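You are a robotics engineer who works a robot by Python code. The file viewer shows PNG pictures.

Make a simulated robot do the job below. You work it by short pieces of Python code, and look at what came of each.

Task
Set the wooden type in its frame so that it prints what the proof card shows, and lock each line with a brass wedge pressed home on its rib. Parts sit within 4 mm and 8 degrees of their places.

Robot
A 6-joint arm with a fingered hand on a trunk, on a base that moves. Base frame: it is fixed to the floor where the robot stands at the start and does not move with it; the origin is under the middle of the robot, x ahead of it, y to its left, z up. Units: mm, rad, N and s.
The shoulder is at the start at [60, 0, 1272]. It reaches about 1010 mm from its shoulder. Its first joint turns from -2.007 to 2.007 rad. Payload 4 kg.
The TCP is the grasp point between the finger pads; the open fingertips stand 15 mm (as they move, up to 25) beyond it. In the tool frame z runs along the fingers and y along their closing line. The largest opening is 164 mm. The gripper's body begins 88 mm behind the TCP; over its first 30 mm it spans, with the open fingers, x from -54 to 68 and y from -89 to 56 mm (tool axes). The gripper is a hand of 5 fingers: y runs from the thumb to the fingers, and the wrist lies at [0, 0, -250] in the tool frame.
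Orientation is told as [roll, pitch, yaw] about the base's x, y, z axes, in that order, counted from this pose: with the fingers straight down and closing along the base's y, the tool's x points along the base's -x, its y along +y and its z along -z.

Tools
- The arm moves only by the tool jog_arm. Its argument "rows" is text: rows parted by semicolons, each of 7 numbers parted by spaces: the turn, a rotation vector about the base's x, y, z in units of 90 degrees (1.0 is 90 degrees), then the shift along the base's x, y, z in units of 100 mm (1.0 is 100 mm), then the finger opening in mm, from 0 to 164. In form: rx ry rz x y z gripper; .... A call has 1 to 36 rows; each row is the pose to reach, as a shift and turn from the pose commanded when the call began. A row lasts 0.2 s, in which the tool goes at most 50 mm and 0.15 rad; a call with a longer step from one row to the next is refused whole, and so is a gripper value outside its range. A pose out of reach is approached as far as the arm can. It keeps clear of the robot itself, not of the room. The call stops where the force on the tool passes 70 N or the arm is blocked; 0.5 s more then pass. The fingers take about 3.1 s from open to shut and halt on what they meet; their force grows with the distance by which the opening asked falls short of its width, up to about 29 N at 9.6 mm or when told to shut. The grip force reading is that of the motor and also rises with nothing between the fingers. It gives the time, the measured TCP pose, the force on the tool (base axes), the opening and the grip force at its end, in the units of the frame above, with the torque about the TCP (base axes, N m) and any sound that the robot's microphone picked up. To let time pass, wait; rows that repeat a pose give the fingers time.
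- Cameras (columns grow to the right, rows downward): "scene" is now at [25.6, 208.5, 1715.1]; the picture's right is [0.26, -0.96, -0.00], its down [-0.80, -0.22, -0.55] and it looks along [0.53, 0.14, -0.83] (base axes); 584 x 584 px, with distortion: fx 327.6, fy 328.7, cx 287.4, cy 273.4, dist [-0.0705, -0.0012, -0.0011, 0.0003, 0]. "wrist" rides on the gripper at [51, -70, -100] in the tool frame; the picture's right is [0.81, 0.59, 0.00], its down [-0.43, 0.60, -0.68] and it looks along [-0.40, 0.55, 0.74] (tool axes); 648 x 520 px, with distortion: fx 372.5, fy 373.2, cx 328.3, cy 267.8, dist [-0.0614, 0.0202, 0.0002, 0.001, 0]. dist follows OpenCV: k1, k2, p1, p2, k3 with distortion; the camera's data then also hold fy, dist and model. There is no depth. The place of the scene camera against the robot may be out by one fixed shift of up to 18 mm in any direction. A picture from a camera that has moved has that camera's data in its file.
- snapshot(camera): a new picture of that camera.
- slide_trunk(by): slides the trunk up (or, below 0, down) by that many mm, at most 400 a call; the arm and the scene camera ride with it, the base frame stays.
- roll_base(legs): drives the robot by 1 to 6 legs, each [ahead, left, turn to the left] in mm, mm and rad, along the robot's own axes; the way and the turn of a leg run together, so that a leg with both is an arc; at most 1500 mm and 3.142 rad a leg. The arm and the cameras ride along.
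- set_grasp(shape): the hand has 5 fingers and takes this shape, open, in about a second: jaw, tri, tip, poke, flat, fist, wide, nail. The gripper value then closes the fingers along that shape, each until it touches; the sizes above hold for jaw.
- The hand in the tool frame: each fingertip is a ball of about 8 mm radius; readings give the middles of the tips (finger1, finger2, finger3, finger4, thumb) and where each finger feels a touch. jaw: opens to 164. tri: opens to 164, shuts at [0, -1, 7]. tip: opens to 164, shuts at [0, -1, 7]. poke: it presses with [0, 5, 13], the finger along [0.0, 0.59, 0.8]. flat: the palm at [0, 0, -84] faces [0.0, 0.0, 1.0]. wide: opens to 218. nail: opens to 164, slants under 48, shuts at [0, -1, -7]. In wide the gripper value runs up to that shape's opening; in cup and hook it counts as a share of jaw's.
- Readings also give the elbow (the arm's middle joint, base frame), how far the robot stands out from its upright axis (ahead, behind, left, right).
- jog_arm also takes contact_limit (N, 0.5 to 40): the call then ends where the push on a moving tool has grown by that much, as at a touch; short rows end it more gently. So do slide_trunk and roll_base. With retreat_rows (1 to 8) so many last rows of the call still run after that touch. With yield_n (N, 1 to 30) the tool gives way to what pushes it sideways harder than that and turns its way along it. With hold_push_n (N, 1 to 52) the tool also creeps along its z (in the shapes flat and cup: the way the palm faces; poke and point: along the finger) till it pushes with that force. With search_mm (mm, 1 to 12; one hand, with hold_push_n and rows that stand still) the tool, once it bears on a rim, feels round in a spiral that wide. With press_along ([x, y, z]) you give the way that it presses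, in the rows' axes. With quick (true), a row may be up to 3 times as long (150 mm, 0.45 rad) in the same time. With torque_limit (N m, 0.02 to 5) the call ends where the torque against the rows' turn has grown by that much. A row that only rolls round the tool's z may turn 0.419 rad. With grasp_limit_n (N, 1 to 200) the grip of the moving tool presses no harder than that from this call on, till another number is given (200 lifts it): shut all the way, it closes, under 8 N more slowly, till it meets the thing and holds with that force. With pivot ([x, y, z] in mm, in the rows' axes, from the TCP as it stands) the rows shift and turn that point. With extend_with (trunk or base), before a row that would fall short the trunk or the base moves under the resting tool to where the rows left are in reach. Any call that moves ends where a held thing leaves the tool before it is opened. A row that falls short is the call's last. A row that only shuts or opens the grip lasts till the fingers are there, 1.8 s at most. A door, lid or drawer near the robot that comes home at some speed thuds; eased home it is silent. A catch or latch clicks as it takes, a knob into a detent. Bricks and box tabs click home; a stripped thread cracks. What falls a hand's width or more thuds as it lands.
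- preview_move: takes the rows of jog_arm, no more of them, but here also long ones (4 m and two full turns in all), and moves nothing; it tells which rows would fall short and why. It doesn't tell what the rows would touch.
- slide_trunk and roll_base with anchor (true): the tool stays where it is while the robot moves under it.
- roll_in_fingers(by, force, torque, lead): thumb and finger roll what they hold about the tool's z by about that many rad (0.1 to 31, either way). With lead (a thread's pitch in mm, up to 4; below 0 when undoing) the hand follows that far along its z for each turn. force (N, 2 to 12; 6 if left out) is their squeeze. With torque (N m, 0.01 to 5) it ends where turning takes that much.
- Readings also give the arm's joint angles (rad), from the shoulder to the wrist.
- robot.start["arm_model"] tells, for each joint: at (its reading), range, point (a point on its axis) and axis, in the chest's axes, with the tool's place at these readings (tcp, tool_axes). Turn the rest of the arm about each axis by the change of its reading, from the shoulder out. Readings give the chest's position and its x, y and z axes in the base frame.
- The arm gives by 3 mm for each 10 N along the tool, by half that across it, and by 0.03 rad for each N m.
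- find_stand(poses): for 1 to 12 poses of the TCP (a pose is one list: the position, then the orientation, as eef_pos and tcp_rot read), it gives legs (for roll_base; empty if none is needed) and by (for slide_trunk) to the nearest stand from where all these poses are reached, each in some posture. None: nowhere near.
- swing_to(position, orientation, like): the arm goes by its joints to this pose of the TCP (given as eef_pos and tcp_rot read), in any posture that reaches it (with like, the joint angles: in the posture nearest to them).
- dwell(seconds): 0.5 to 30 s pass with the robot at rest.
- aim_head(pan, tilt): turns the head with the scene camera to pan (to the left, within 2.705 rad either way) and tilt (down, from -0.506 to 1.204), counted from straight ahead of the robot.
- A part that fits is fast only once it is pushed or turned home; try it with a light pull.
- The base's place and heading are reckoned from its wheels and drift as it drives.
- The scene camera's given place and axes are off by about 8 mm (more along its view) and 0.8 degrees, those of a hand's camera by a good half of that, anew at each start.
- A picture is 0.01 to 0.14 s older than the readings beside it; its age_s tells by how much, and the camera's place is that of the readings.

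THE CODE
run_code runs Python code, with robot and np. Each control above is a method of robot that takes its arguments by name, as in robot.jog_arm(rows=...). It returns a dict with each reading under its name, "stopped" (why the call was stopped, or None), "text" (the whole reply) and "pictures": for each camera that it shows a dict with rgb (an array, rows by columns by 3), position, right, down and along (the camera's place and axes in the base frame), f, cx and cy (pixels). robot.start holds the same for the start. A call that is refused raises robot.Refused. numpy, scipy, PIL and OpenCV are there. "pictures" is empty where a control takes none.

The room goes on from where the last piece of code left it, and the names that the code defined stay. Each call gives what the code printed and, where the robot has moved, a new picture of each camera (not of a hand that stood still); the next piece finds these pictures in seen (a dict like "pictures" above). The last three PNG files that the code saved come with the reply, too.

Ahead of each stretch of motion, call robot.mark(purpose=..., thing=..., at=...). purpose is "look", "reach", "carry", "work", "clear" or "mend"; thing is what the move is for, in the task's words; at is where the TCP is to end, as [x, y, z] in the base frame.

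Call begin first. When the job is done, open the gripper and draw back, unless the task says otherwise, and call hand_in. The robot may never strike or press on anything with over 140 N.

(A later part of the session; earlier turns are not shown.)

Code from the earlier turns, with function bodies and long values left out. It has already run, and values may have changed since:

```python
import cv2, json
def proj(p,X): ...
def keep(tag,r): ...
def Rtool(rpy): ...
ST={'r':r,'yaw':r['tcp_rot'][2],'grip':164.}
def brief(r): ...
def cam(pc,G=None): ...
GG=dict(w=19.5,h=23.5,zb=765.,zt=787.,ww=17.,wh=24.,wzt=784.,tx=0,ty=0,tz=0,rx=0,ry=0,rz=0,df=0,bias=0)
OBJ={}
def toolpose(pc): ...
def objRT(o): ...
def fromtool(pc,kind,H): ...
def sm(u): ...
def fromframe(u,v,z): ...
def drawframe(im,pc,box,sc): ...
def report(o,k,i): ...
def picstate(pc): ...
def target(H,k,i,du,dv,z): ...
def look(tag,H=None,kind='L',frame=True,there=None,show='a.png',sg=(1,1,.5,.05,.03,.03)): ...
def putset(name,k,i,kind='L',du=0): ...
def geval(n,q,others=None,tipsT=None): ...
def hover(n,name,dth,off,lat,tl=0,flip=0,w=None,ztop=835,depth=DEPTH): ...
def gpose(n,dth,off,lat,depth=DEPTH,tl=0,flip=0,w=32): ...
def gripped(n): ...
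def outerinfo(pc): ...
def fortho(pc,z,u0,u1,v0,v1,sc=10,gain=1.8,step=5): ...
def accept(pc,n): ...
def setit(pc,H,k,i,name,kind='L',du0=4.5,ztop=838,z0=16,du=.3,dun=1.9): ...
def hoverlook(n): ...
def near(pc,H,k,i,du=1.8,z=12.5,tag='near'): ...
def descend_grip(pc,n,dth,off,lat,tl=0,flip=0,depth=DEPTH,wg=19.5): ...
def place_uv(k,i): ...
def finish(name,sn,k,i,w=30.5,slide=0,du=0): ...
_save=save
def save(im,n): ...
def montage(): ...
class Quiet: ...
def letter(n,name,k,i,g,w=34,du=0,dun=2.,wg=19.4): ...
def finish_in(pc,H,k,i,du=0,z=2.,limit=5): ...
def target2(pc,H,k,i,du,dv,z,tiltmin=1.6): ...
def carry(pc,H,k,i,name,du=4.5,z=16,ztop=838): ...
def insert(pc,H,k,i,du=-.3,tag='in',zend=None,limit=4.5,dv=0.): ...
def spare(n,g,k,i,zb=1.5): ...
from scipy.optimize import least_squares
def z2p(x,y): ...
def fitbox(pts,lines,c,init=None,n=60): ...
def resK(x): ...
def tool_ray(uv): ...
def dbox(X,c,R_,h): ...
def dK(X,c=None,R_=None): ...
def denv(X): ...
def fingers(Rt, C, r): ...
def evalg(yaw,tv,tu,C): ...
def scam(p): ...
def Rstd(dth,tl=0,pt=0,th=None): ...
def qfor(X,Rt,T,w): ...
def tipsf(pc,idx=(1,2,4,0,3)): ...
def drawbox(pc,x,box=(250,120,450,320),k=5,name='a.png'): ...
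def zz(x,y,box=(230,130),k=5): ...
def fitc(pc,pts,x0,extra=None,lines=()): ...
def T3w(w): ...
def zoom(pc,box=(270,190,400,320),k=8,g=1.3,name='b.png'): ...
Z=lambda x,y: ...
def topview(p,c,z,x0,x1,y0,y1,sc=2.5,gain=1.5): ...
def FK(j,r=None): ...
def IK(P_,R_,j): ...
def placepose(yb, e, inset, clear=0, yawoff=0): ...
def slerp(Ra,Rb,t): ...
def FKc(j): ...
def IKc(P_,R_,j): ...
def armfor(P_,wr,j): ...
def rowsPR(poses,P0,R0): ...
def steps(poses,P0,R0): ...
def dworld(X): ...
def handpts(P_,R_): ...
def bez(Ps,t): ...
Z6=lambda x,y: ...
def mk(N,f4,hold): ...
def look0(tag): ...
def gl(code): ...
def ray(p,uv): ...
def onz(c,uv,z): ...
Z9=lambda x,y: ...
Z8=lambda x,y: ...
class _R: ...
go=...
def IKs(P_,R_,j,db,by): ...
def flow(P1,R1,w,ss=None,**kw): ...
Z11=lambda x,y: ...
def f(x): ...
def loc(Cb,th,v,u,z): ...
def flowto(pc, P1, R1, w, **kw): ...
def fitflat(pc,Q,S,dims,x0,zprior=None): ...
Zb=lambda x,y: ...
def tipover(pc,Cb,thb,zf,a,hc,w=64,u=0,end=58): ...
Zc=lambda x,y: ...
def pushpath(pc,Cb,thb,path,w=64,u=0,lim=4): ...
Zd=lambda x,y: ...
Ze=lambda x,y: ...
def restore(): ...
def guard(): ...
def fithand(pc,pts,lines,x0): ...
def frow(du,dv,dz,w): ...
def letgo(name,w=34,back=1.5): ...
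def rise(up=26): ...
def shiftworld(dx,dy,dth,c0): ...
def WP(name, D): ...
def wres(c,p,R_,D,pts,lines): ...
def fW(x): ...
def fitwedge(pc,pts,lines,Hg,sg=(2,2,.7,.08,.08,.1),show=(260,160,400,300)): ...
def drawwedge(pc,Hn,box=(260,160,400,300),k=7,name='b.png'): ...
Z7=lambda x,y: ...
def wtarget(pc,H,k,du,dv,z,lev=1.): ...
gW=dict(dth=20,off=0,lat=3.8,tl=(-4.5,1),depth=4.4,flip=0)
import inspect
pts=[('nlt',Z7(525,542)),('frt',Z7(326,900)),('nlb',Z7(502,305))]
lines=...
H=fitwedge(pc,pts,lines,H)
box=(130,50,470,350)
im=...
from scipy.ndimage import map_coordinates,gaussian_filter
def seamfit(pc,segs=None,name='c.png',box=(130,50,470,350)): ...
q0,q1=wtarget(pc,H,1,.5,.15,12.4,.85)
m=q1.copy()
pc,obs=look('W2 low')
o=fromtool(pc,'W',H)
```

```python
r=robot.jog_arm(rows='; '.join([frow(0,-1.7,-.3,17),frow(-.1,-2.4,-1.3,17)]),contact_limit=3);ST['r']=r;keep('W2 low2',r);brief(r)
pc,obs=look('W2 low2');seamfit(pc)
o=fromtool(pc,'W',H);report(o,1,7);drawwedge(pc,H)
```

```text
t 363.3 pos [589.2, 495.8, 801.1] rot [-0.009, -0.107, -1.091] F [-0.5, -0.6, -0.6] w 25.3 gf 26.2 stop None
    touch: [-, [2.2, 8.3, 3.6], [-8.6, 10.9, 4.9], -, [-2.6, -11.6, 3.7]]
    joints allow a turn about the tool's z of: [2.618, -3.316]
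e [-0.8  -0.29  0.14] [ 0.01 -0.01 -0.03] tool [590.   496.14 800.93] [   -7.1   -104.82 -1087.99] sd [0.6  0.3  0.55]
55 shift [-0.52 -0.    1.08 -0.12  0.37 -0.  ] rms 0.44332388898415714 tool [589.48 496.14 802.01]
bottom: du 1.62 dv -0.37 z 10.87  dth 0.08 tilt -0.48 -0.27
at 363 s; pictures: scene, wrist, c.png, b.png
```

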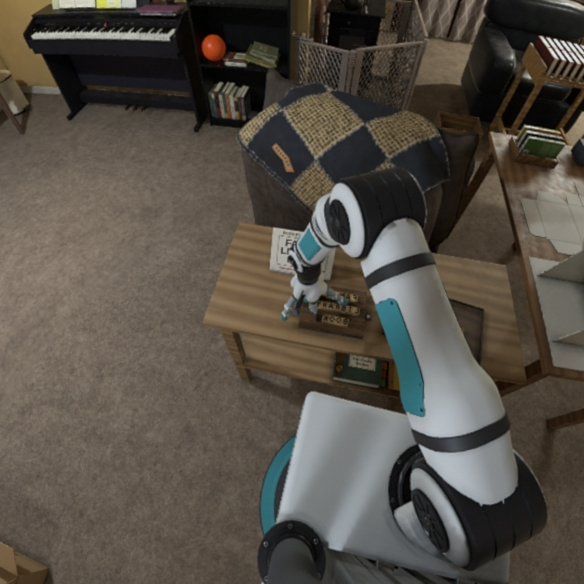

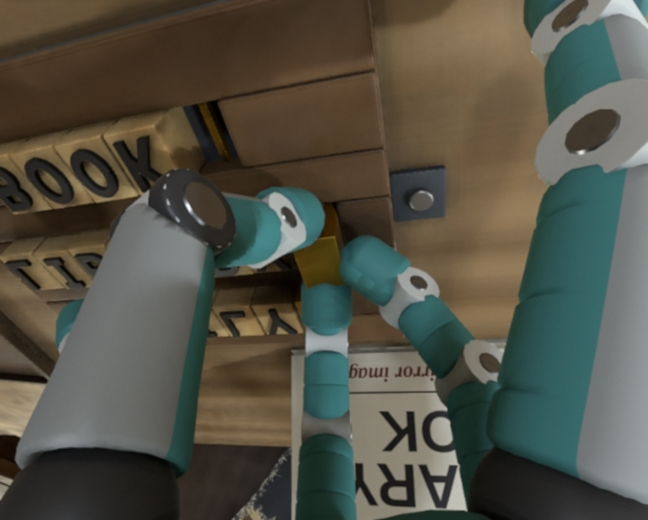

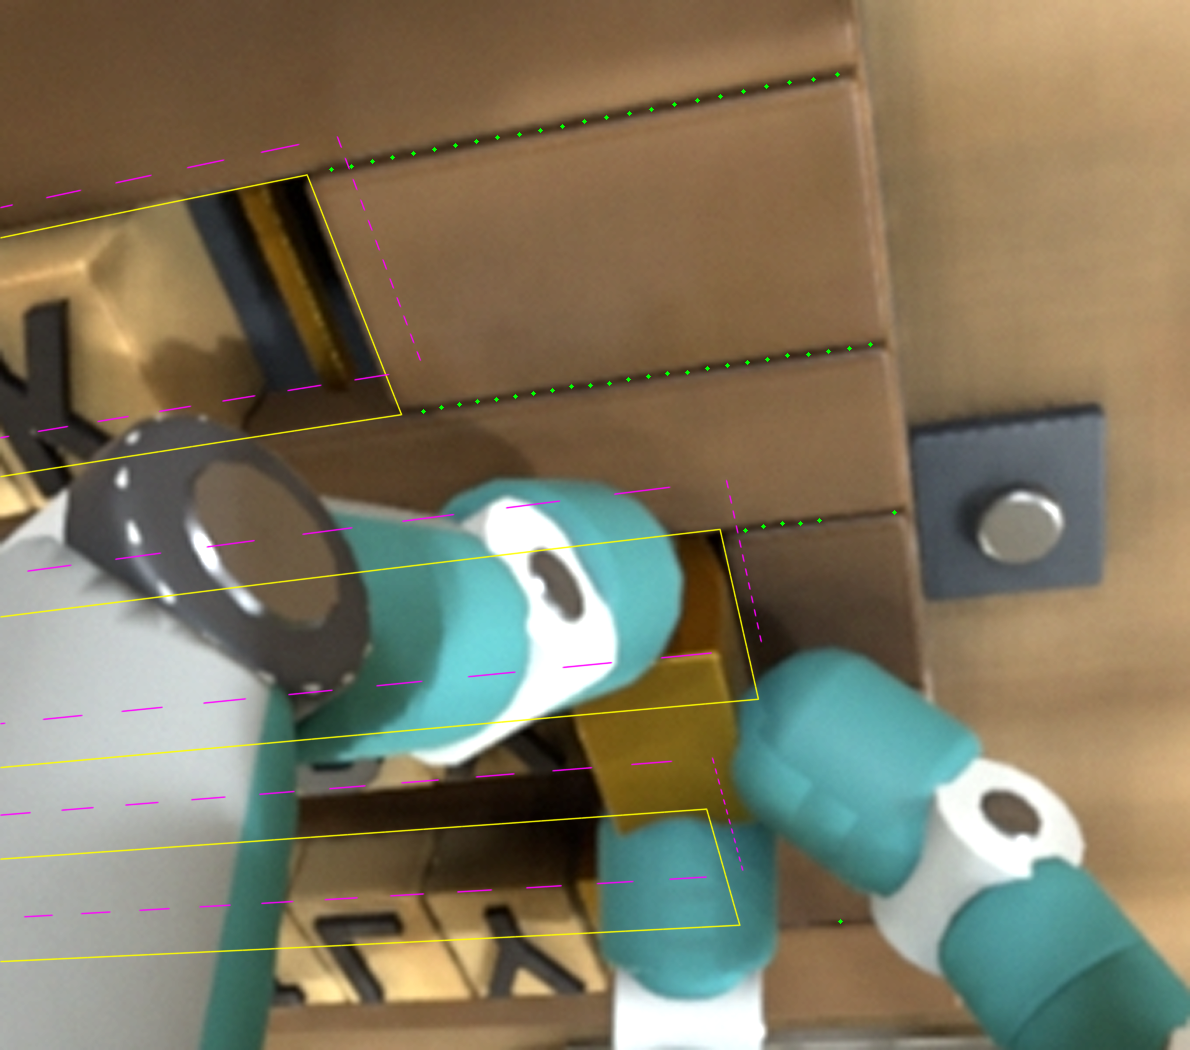

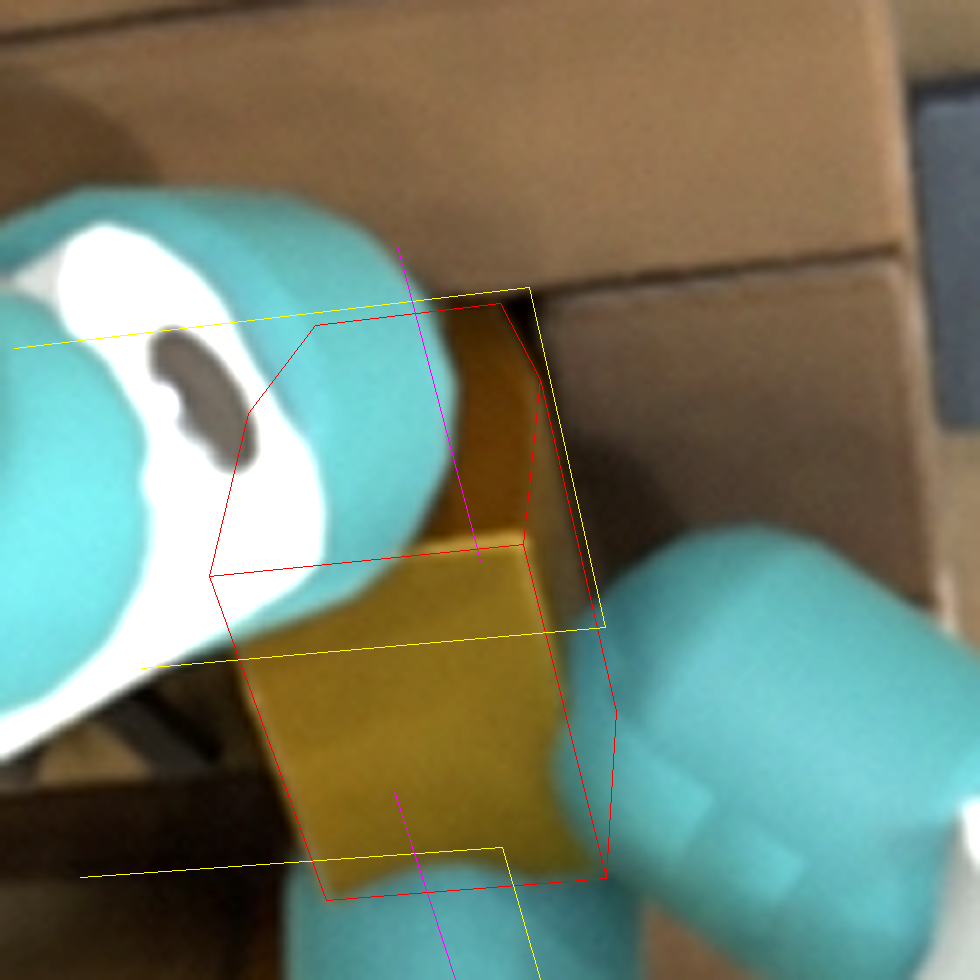

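```python
r=robot.jog_arm(rows='; '.join([frow(-.6,.6,-.8,17),frow(-.9,.6,-3.5,17),frow(-1.1,.5,-7.8,17)]),contact_limit=4.5);ST['r']=r;keep('W2 in',r);brief(r)
pc,obs=look('W2 in');seamfit(pc)
o=fromtool(pc,'W',H);report(o,1,7);drawwedge(pc,H);print(tipsf(pc))
```

```text
t 364.8 pos [590.9, 494.0, 792.7] rot [-0.009, -0.105, -1.091] F [-0.5, 1.1, 1.5] w 25.7 gf 26.1 stop stopped in row 3: the force on the tool changed by as much as was asked; the commanded pose now lies on the row's line, as far along as the tool got
    touch: [-, [1.9, 8.5, 4.4], [-8.4, 11.7, 5.0], -, [-2.0, -11.6, 3.6]]
    joints allow a turn about the tool's z of: [2.618, -3.316]
    stopped in row 3: the force on the tool changed by as much as was asked; the commanded pose now lies on the row's line, as far along as the tool got
Traceback (most recent call last):
  File "code194", line 2, in <module>
    pc,obs=look('W2 in');seamfit(pc)
           ~~~~^^^^^^^^^
  File "code33", line 9, in look
    obs,sd=BA([pc],[],[],rngs=(5,3,2),quiet=True);print('e',pc['e'][:3],pc['e'][3:]*1000,'tool',toolpose(pc)[0],yawof(toolpose(pc)[1])*1000,'sd',np.array([sd[('p',id(pc),j)] for j in range(3)]))
           ~~^^^^^^^^^^^^^^^^^^^^^^^^^^^^^^^^^^^^
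  File "code27", line 10, in BA
    m,n,sd=solve(obs,GG,GF+FF if gf is None else gf,list(OBJ) if of is None else of,P,hub=rng/4)
           ~~~~~^^^^^^^^^^^^^^^^^^^^^^^^^^^^^^^^^^^^^^^^^^^^^^^^^^^^^^^^^^^^^^^^^^^^^^^^^^^^^^^^
ValueError: need at least one array to concatenate
at 365 s; pictures: scene, wrist
```

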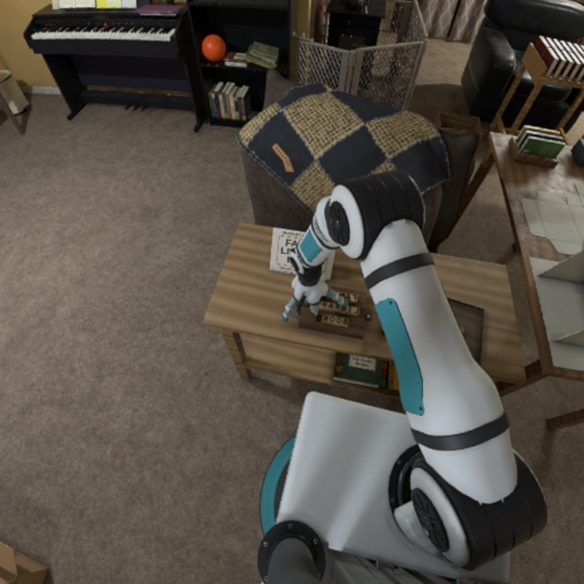

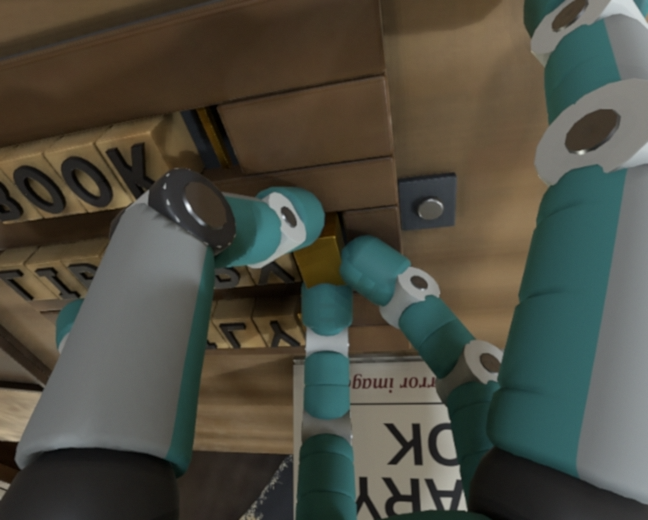

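```python
pc=look0('W2 in');pc['frame']=True;pc['e'][:3]=.5*(np.array(pc['r']['eef_pos'])-toolpose(pc)[0]);pc['e'][2]+=1.;seamfit(pc)
o=fromtool(pc,'W',H);report(o,1,7);drawwedge(pc,H);print(tipsf(pc))
```

```text
51 shift [-0.16 -0.    0.56 -0.3   0.27  0.3 ] rms 0.5114144128802971 tool [590.71 494.41 794.06]
bottom: du -0.16 dv 0.75 z 2.91  dth 0.09 tilt -0.43 -0.24
[[165.38   3.94  17.52]
 [151.92  16.44  19.09]
 [148.16 -17.99  19.12]
 [223.69 -66.59   9.47]
 [ 51.04   7.84  33.08]]
at 365 s; pictures: c.png, b.png
```

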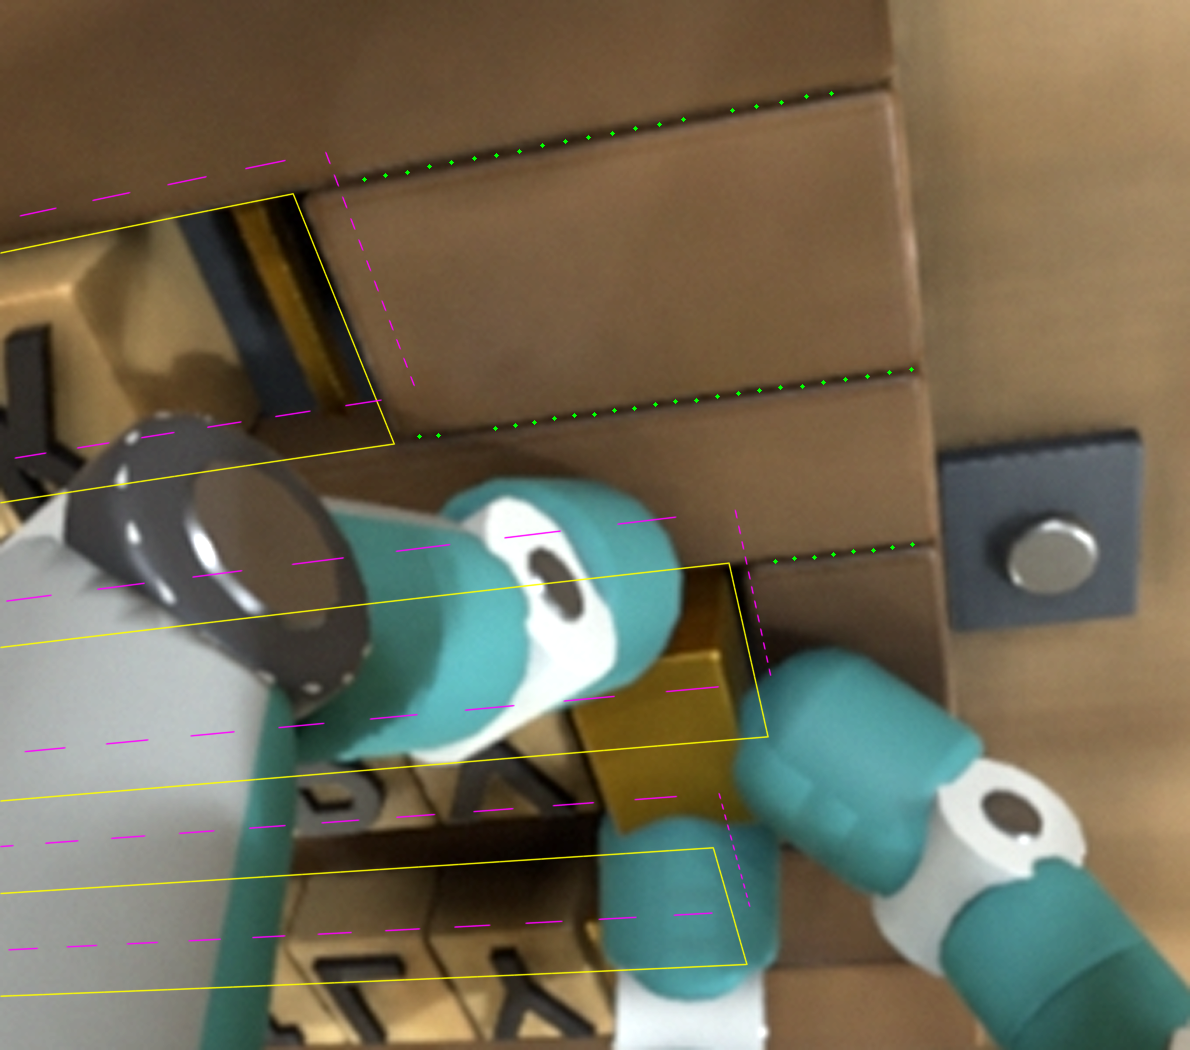

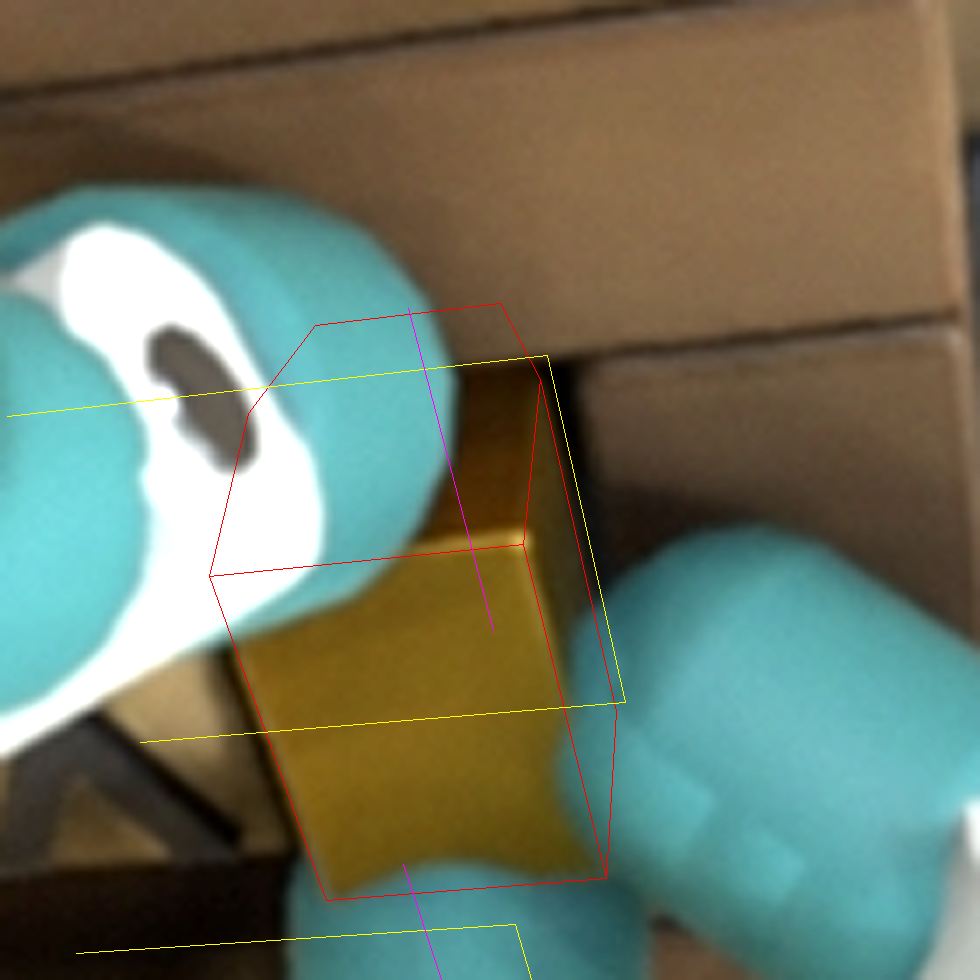

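```python
r=letgo('brass wedge',w=34,back=1.5);print(r['touch'])
pc=look0('W2 open');pc['frame']=True;pc['e'][:3]=.5*(np.array(pc['r']['eef_pos'])-toolpose(pc)[0]);pc['e'][2]+=1.;seamfit(pc)
zoom(pc,(260,160,400,300),7,1.8,'a.png');print(tipsf(pc))
```

```text
t 365.9 pos [589.9, 494.8, 794.2] rot [-0.008, -0.107, -1.091] F [-1.2, -0.7, 0.2] w 33.7 gf 0.0 stop None
    joints allow a turn about the tool's z of: [2.618, -3.316]
[[90.9, -29.5, 3.4], [10.2, 15.4, 4.2], [-12.4, 18.7, 5.1], [-97.0, -31.0, 2.5], [0.3, -21.2, 4.0]]
Traceback (most recent call last):
  File "code196", line 1, in <module>
    r=letgo('brass wedge',w=34,back=1.5);print(r['touch'])
                                               ~^^^^^^^^^
KeyError: 'touch'
at 366 s; pictures: scene, wrist
```

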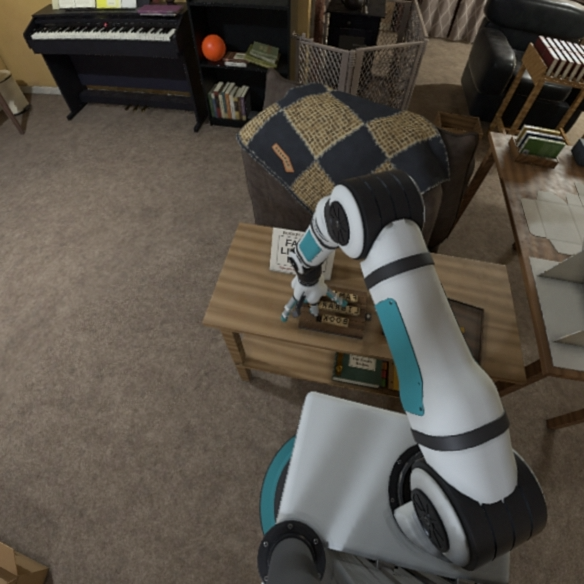

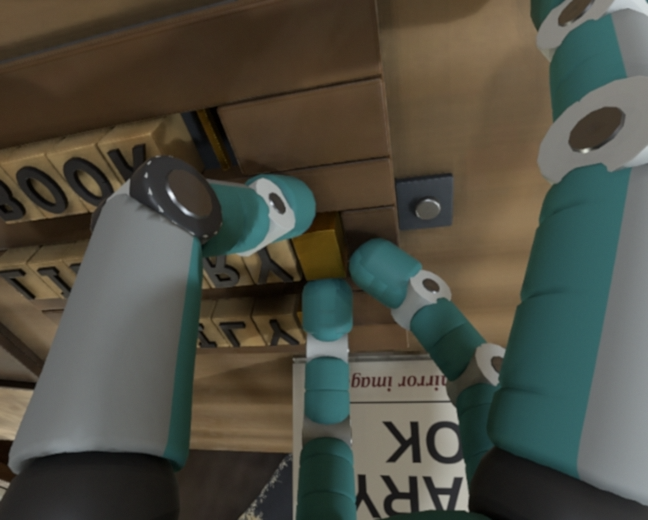

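```python
pc=look0('W2 open');pc['frame']=True;pc['e'][:3]=.5*(np.array(pc['r']['eef_pos'])-toolpose(pc)[0]);pc['e'][2]+=1.;seamfit(pc)
zoom(pc,(260,160,400,300),7,1.8,'a.png');print(tipsf(pc))
for th in (OBJ['W3']['th'],OBJ['W3']['th']+np.pi):
    o_=OBJ['W3']['th'];OBJ['W3']['th']=th
    g_=dict(gW,depth=6.);q=gpose('W3',g_['dth'],0,g_['lat'],g_['depth'],g_['tl'],0,35);print(q,geval('W3',q));OBJ['W3']['th']=o_
print(picstate(pc))
```

```text
49 shift [-0.68 -0.    0.25 -0.16  0.25  0.14] rms 0.4420132315301632 tool [589.75 494.68 795.35]
[[170.48   5.79  18.94]
 [151.29  18.12  20.4 ]
 [146.44 -23.49  20.42]
 [225.12 -68.29  11.52]
 [ 54.43   7.5   32.24]]
[623.22  26.36 789.13  -0.04  -0.07  -2.74  35.  ] (array([8.5 , 3.94, 3.39]), {}, {}, 778.2, 791.9)
[614.68  26.14 789.13  -0.04  -0.07   0.4   35.  ] (array([8.5 , 3.94, 3.39]), {}, {}, 778.2, 791.9)
[589.75 494.68 795.35  -0.01  -0.11  -1.09  34.  ]
at 366 s; pictures: c.png, a.png
```

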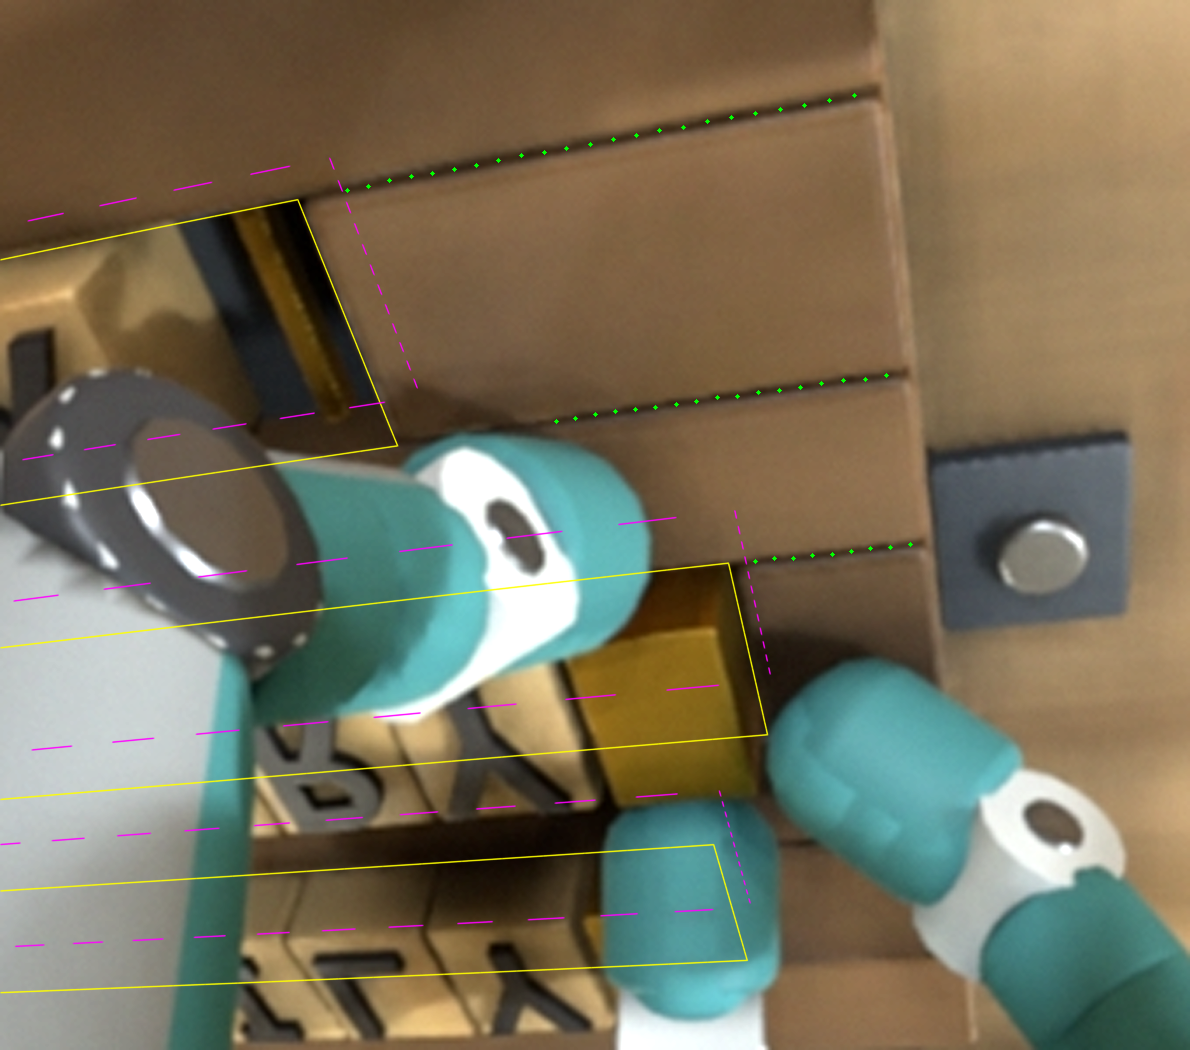

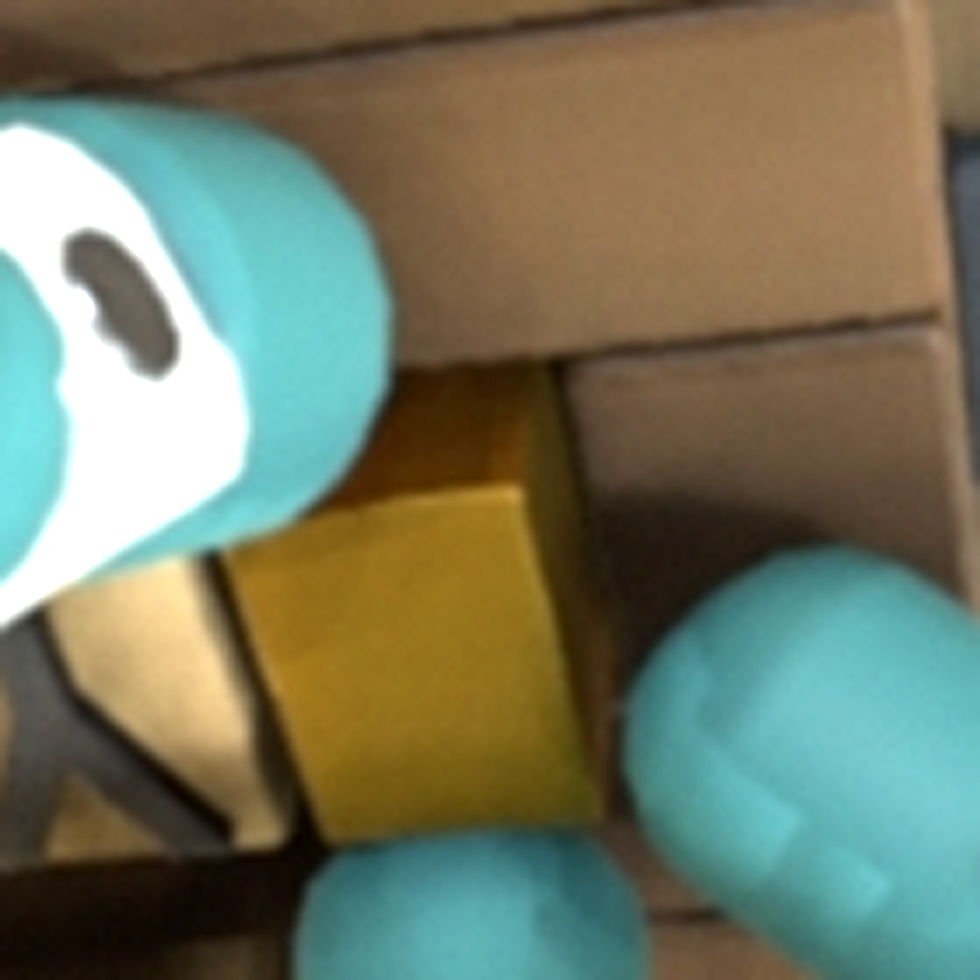

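```python
putset('sW1',1,7,kind='W')
gW=dict(dth=20,off=0,lat=3.4,tl=(-4.5,1),depth=5.6,flip=0)
try:
    pc,ok=hover('W3','brass wedge',**gW,w=35,ztop=840)
except ValueError as e:
    print('fit failed',e);pc=look0('W3 hover')
zoom(pc,(260,130,400,270),7,1.8,'a.png')
```

```text
plan (array([8.1 , 3.94, 3.39]), {}, {}, 778.6, 792.3)
t 369.4 pos [619.6, 26.1, 809.4] rot [-0.051, -0.065, -2.736] F [-0.3, -1.2, 0.1] w 33.9 gf 0.0 stop None
    joints allow a turn about the tool's z of: [2.094, -3.84]
   aim [622.82  26.34 809.53] [  -43.33   -67.81 -2740.69] tips [[111.7, -36.6, -9.4], [13.9, 19.6, 5.9], [-14.9, 20.2, 6.4], [-0.5, -25.0, 7.4]]
e [ 0.97 -0.62 -0.76] [ 0.16 -0.26 -0.09] tool [620.92  25.88 808.76] [  -48.91   -64.44 -2734.94] sd [0.11 0.27 0.39]
residuals {'W3': 0.18}
own fit shift -1.82 0.31 1.4 85
at 369 s; pictures: scene, wrist, a.png
```

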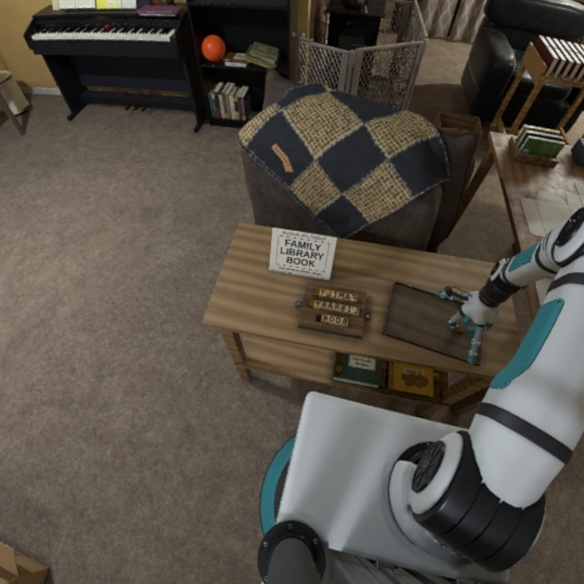

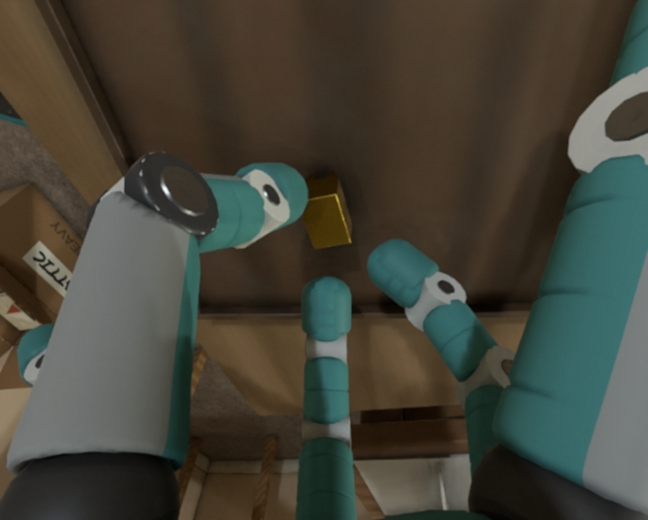

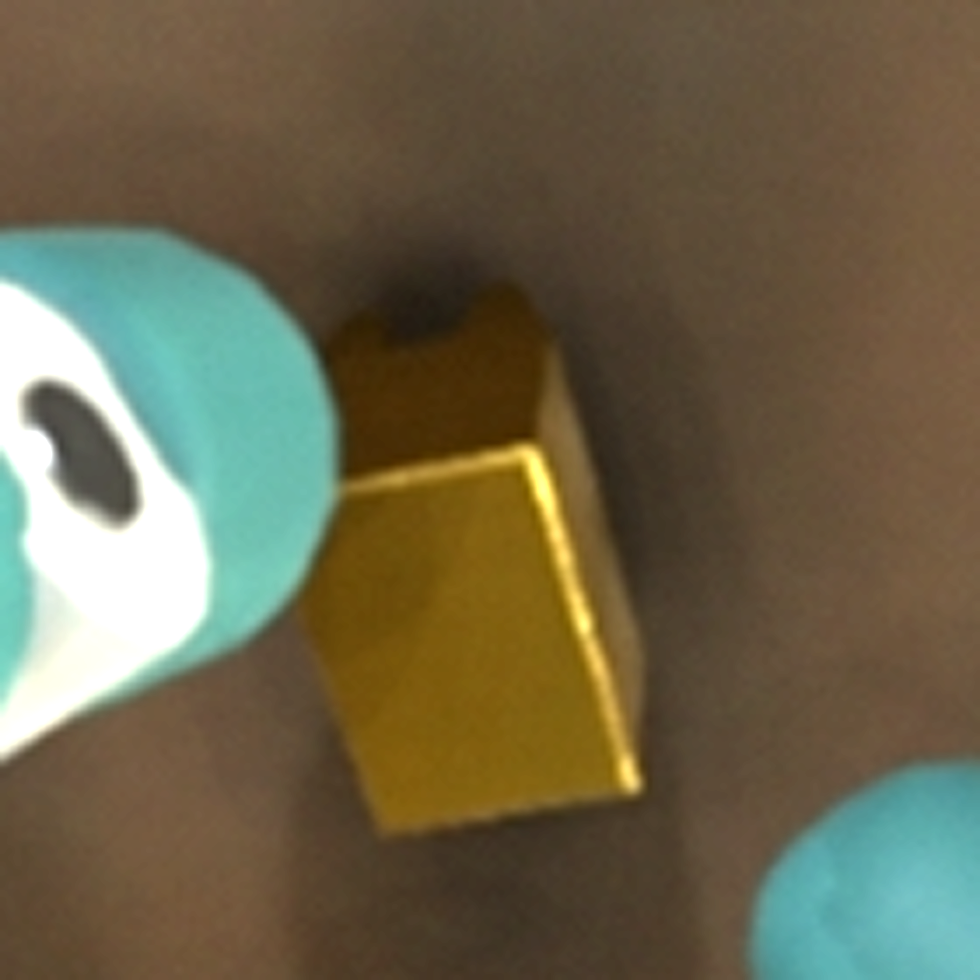

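```python
Zb=lambda x,y: zz(x,y,(260,130),7)
pc['e']=pc['e0'].copy()
P_,R_=toolpose(pc);print(P_)
p_,r_=objRT(dict(OBJ['W3'],dz=0));Hg=(R_.T@(p_-P_),R_.T@r_)
pts=[('nlt',Zb(537,446)),('frt',Zb(382,838)),('flt',Zb(641,795)),('nlb',Zb(517,281)),('nlc',Zb(556,340)),('flc',Zb(646,655))]
lines=[('nrt','frt',Zb(300,612)),('nrt','nlt',Zb(345,483))]
Hh=fitwedge(pc,pts,lines,Hg,sg=(4,4,1.5,.008,.008,.15),show=(260,130,400,270))
o=fromtool(pc,'W',Hh);print(o,OBJ['W3'])
```

```text
[619.77  26.3  809.46]
res [ 0.3  0.9  0.8 -1.  -0.8 -0.4 -0.1 -0.4 -0.9 -2.7  0.   2.8  0.4 -1.1 -0.4 -0.2 -0.4 -0.  -0.1 -0. ]
tips (v,u,z) [ 12.75  21.76  34.38  23.43  -4.96  35.73 -23.95  -7.38  36.02]
{'kind': 'W', 'x': np.float64(617.4303899233693), 'y': np.float64(25.609473202525784), 'dz': np.float64(-0.5994214035450796), 'th': np.float64(-1.5244043434930412), 'rx': np.float64(-0.00037980095799433877), 'ry': np.float64(-0.0006753288925415196)} {'kind': 'W', 'x': np.float64(618.9536874967337), 'y': np.float64(26.249240537843264), 'th': np.float64(-1.5204246278915192)}
at 369 s; pictures: b.png
```

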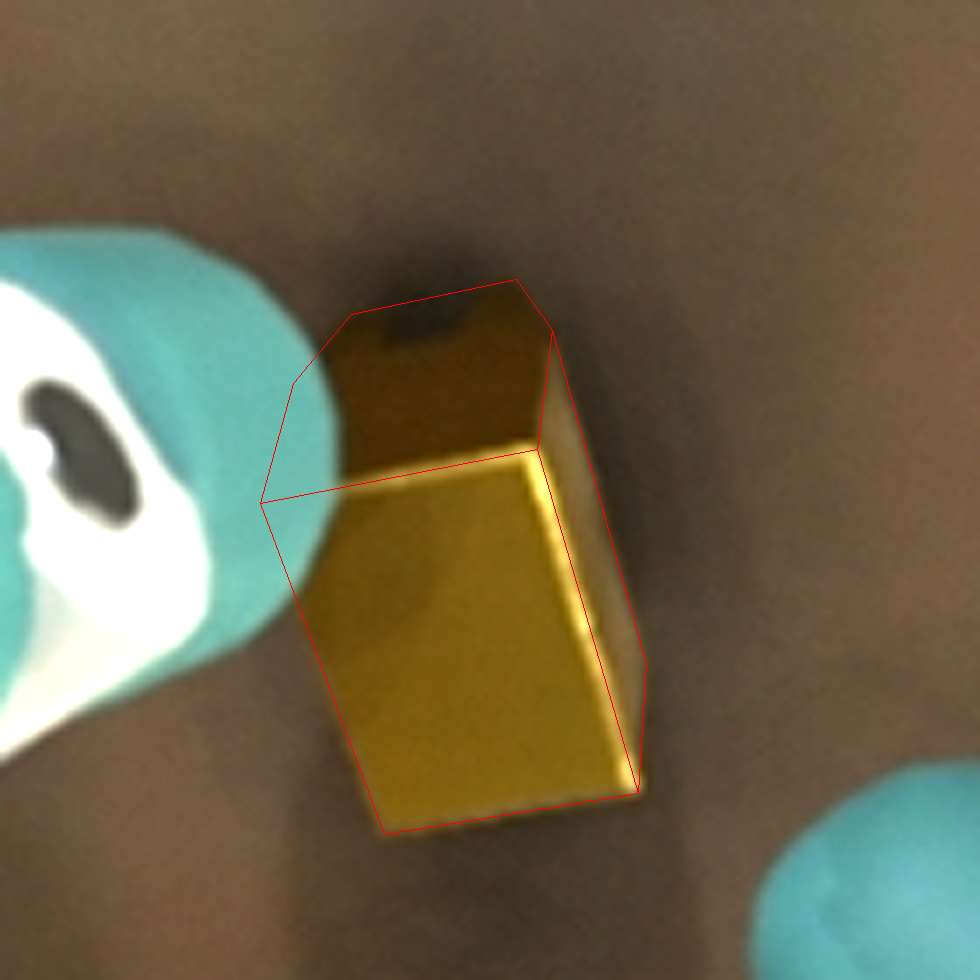

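```python
OBJ['W3'].update(x=o['x'],y=o['y'],th=o['th'])
s=seen['scene'];print(s.keys())
def backs(uv,z,s=s):
    K=np.array([[s['f'],0,s['cx']],[0,s.get('fy',s['f']),s['cy']],[0,0,1]]);x,y=cv2.undistortPoints(np.array([[uv]],float),K,np.array(s['dist'],float))[0,0]
    d=np.array(s['right'])*x+np.array(s['down'])*y+np.array(s['along']);p=np.array(s['position']);return p+d*(z-p[2])/d[2]
for uv in [(396,282),(440,294.5),(479,365),(383,333)]: print(backs(uv,777))
print('tool in scene check: frame screws',backs((299,304),766),backs((367,316),766), fromframe(195,0,0))
gW=dict(dth=20,off=0,lat=3.4,tl=(-4.5,1),depth=7.3,flip=0)
q=gpose('W3',20,0,3.4,7.3,(-4.5,1),0,35);Rq=Rtool(q[3:6]);print(q)
for T in ([111.7,-36.6,-9.4],[100,-33,0],[90,-29,4.5],[-111,-36,-9.4],[-100,-33,0]): print(q[:3]+Rq@T)
_save(cv2.resize(s['rgb'][260:390,370:520],None,fx=6,fy=6,interpolation=cv2.INTER_CUBIC),'a.png')
```

```text
dict_keys(['position', 'right', 'down', 'along', 'f', 'cx', 'cy', 'fy', 'dist', 'model', 'age_s', 'rgb'])
[756.26 232.72 777.  ]
[744.78  84.19 777.  ]
[527.2  -36.17 777.  ]
[558.94 256.32 777.  ]
tool in scene check: frame screws [596.55 531.92 766.  ] [610.17 310.63 766.  ] [591.75 534.54 771.06]
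[621.3   25.68 787.83  -0.04  -0.07  -2.74  35.  ]
[710.79 102.4  791.21]
[700.66  94.7  782.48]
[692.64  87.21 778.5 ]
[506.1   15.95 806.27]
[516.63  17.56 796.03]
at 369 s; pictures: a.png
```

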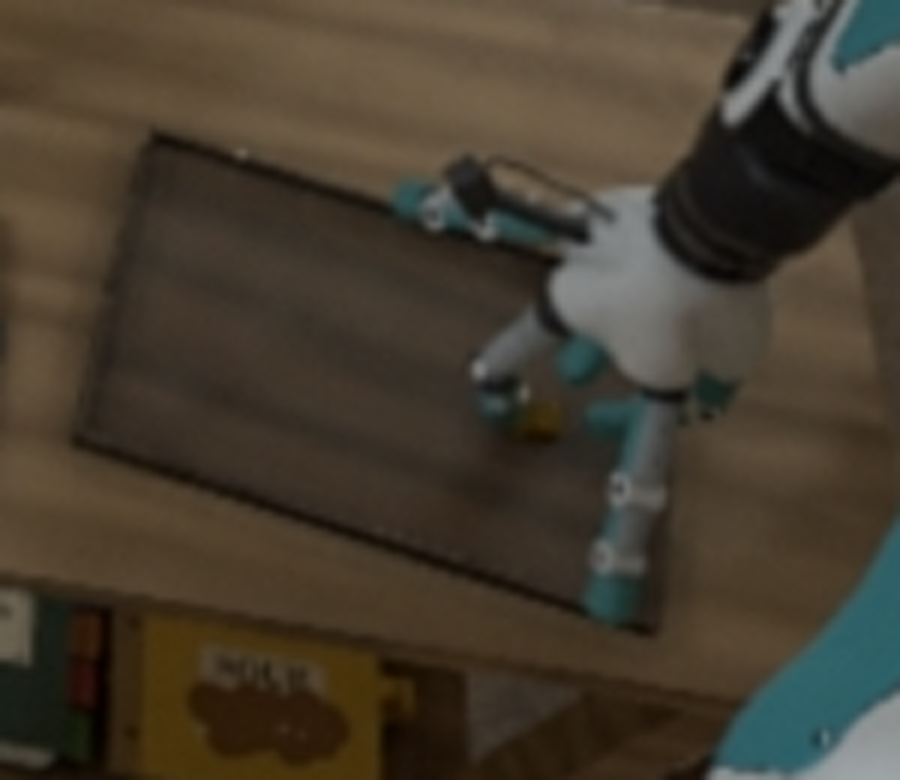

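```python
r=descend_grip(pc,'W3',wg=17.0,**gW)
pc=look0('W3 grip');zoom(pc,(260,160,400,300),7,1.8,'a.png');print(pc['r']['fingertips'])
```

```text
with real tips (array([7.12, 3.97, 3.24]), {}, {}, 776.9, 790.6)
t 371.4 pos [619.9, 26.9, 788.3] rot [-0.047, -0.066, -2.75] F [-0.4, -0.3, -0.2] w 33.9 gf 0.1 stop None
    joints allow a turn about the tool's z of: [2.094, -3.84]
   aim [620.38  25.63 787.81] [  -48.86   -64.74 -2744.66] tips [[111.7, -36.6, -9.4], [13.9, 19.6, 5.9], [-14.9, 20.2, 6.4], [-0.5, -25.0, 7.4]]
t 372.7 pos [620.0, 26.9, 788.2] rot [-0.047, -0.066, -2.75] F [0.5, 0.3, 0.1] w 23.2 gf 13.9 stop None
    mean force: [0.0, -0.17, 0.37]
    touch: [-, [2.3, 8.3, 3.7], [-8.8, 11.7, 5.8], -, [-2.0, -11.1, 4.5]]
    joints allow a turn about the tool's z of: [2.094, -3.84]
[[104.8, -34.1, -3.8], [8.4, 10.6, 2.5], [-11.0, 16.6, 6.4], [-103.8, -34.4, -3.6], [-0.5, -15.4, 5.2]]
at 373 s; pictures: scene, wrist, a.png
```

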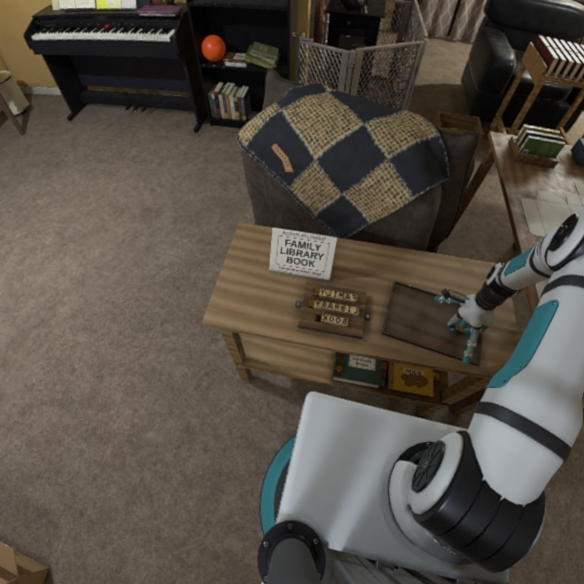

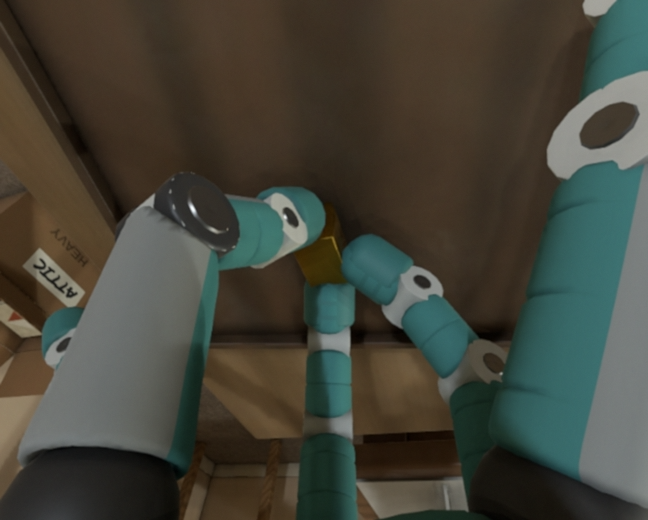

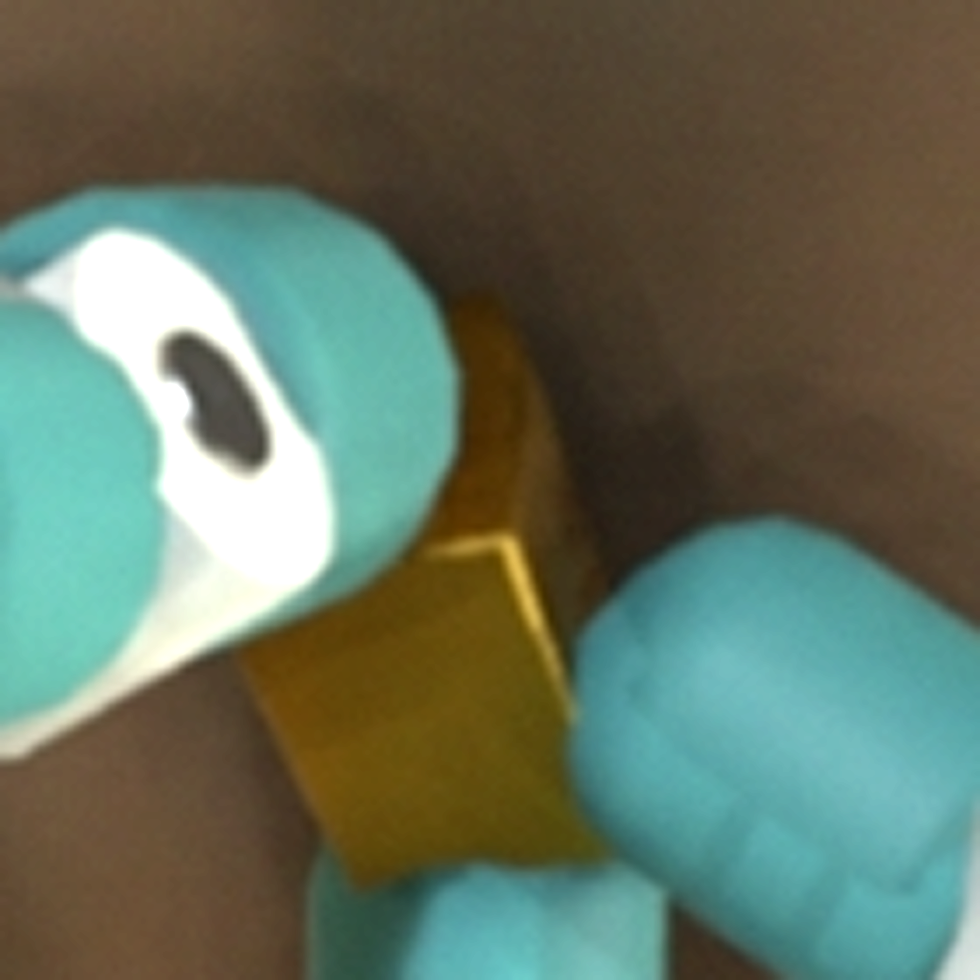

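```python
pts=[('nlt',Z7(511,533)),('frt',Z7(362,893)),('nlb',Z7(495,296))]
lines=[('nrt','frt',Z7(238,657)),('nrt','nlt',Z7(422,550)),('nlc','flc',Z7(600,560)),('nlt','flt',Z7(578,715)),('frt','flt',Z7(600,861))]
P_,R_=toolpose(pc)
p_,r_=objRT(dict(OBJ['W3'],dz=-.6));Hg=(R_.T@(p_-P_),R_.T@r_)
H=fitwedge(pc,pts,lines,Hg,sg=(4,4,1.,.05,.05,.2))
o=fromtool(pc,'W',H);print(o)
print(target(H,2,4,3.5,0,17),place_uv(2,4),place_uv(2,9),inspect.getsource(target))
```

```text
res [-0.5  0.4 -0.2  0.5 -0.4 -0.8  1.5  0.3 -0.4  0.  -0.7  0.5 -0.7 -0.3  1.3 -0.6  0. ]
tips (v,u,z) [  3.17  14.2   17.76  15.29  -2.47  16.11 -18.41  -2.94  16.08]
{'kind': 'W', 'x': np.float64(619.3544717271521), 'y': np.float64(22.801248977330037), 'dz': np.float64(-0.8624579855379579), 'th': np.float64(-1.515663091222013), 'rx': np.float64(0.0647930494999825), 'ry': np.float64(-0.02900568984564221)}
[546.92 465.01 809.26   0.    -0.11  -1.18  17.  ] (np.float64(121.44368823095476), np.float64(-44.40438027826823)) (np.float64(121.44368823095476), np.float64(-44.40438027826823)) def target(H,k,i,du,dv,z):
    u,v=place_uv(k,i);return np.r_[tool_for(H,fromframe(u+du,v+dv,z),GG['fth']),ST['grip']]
at 373 s; pictures: b.png
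```

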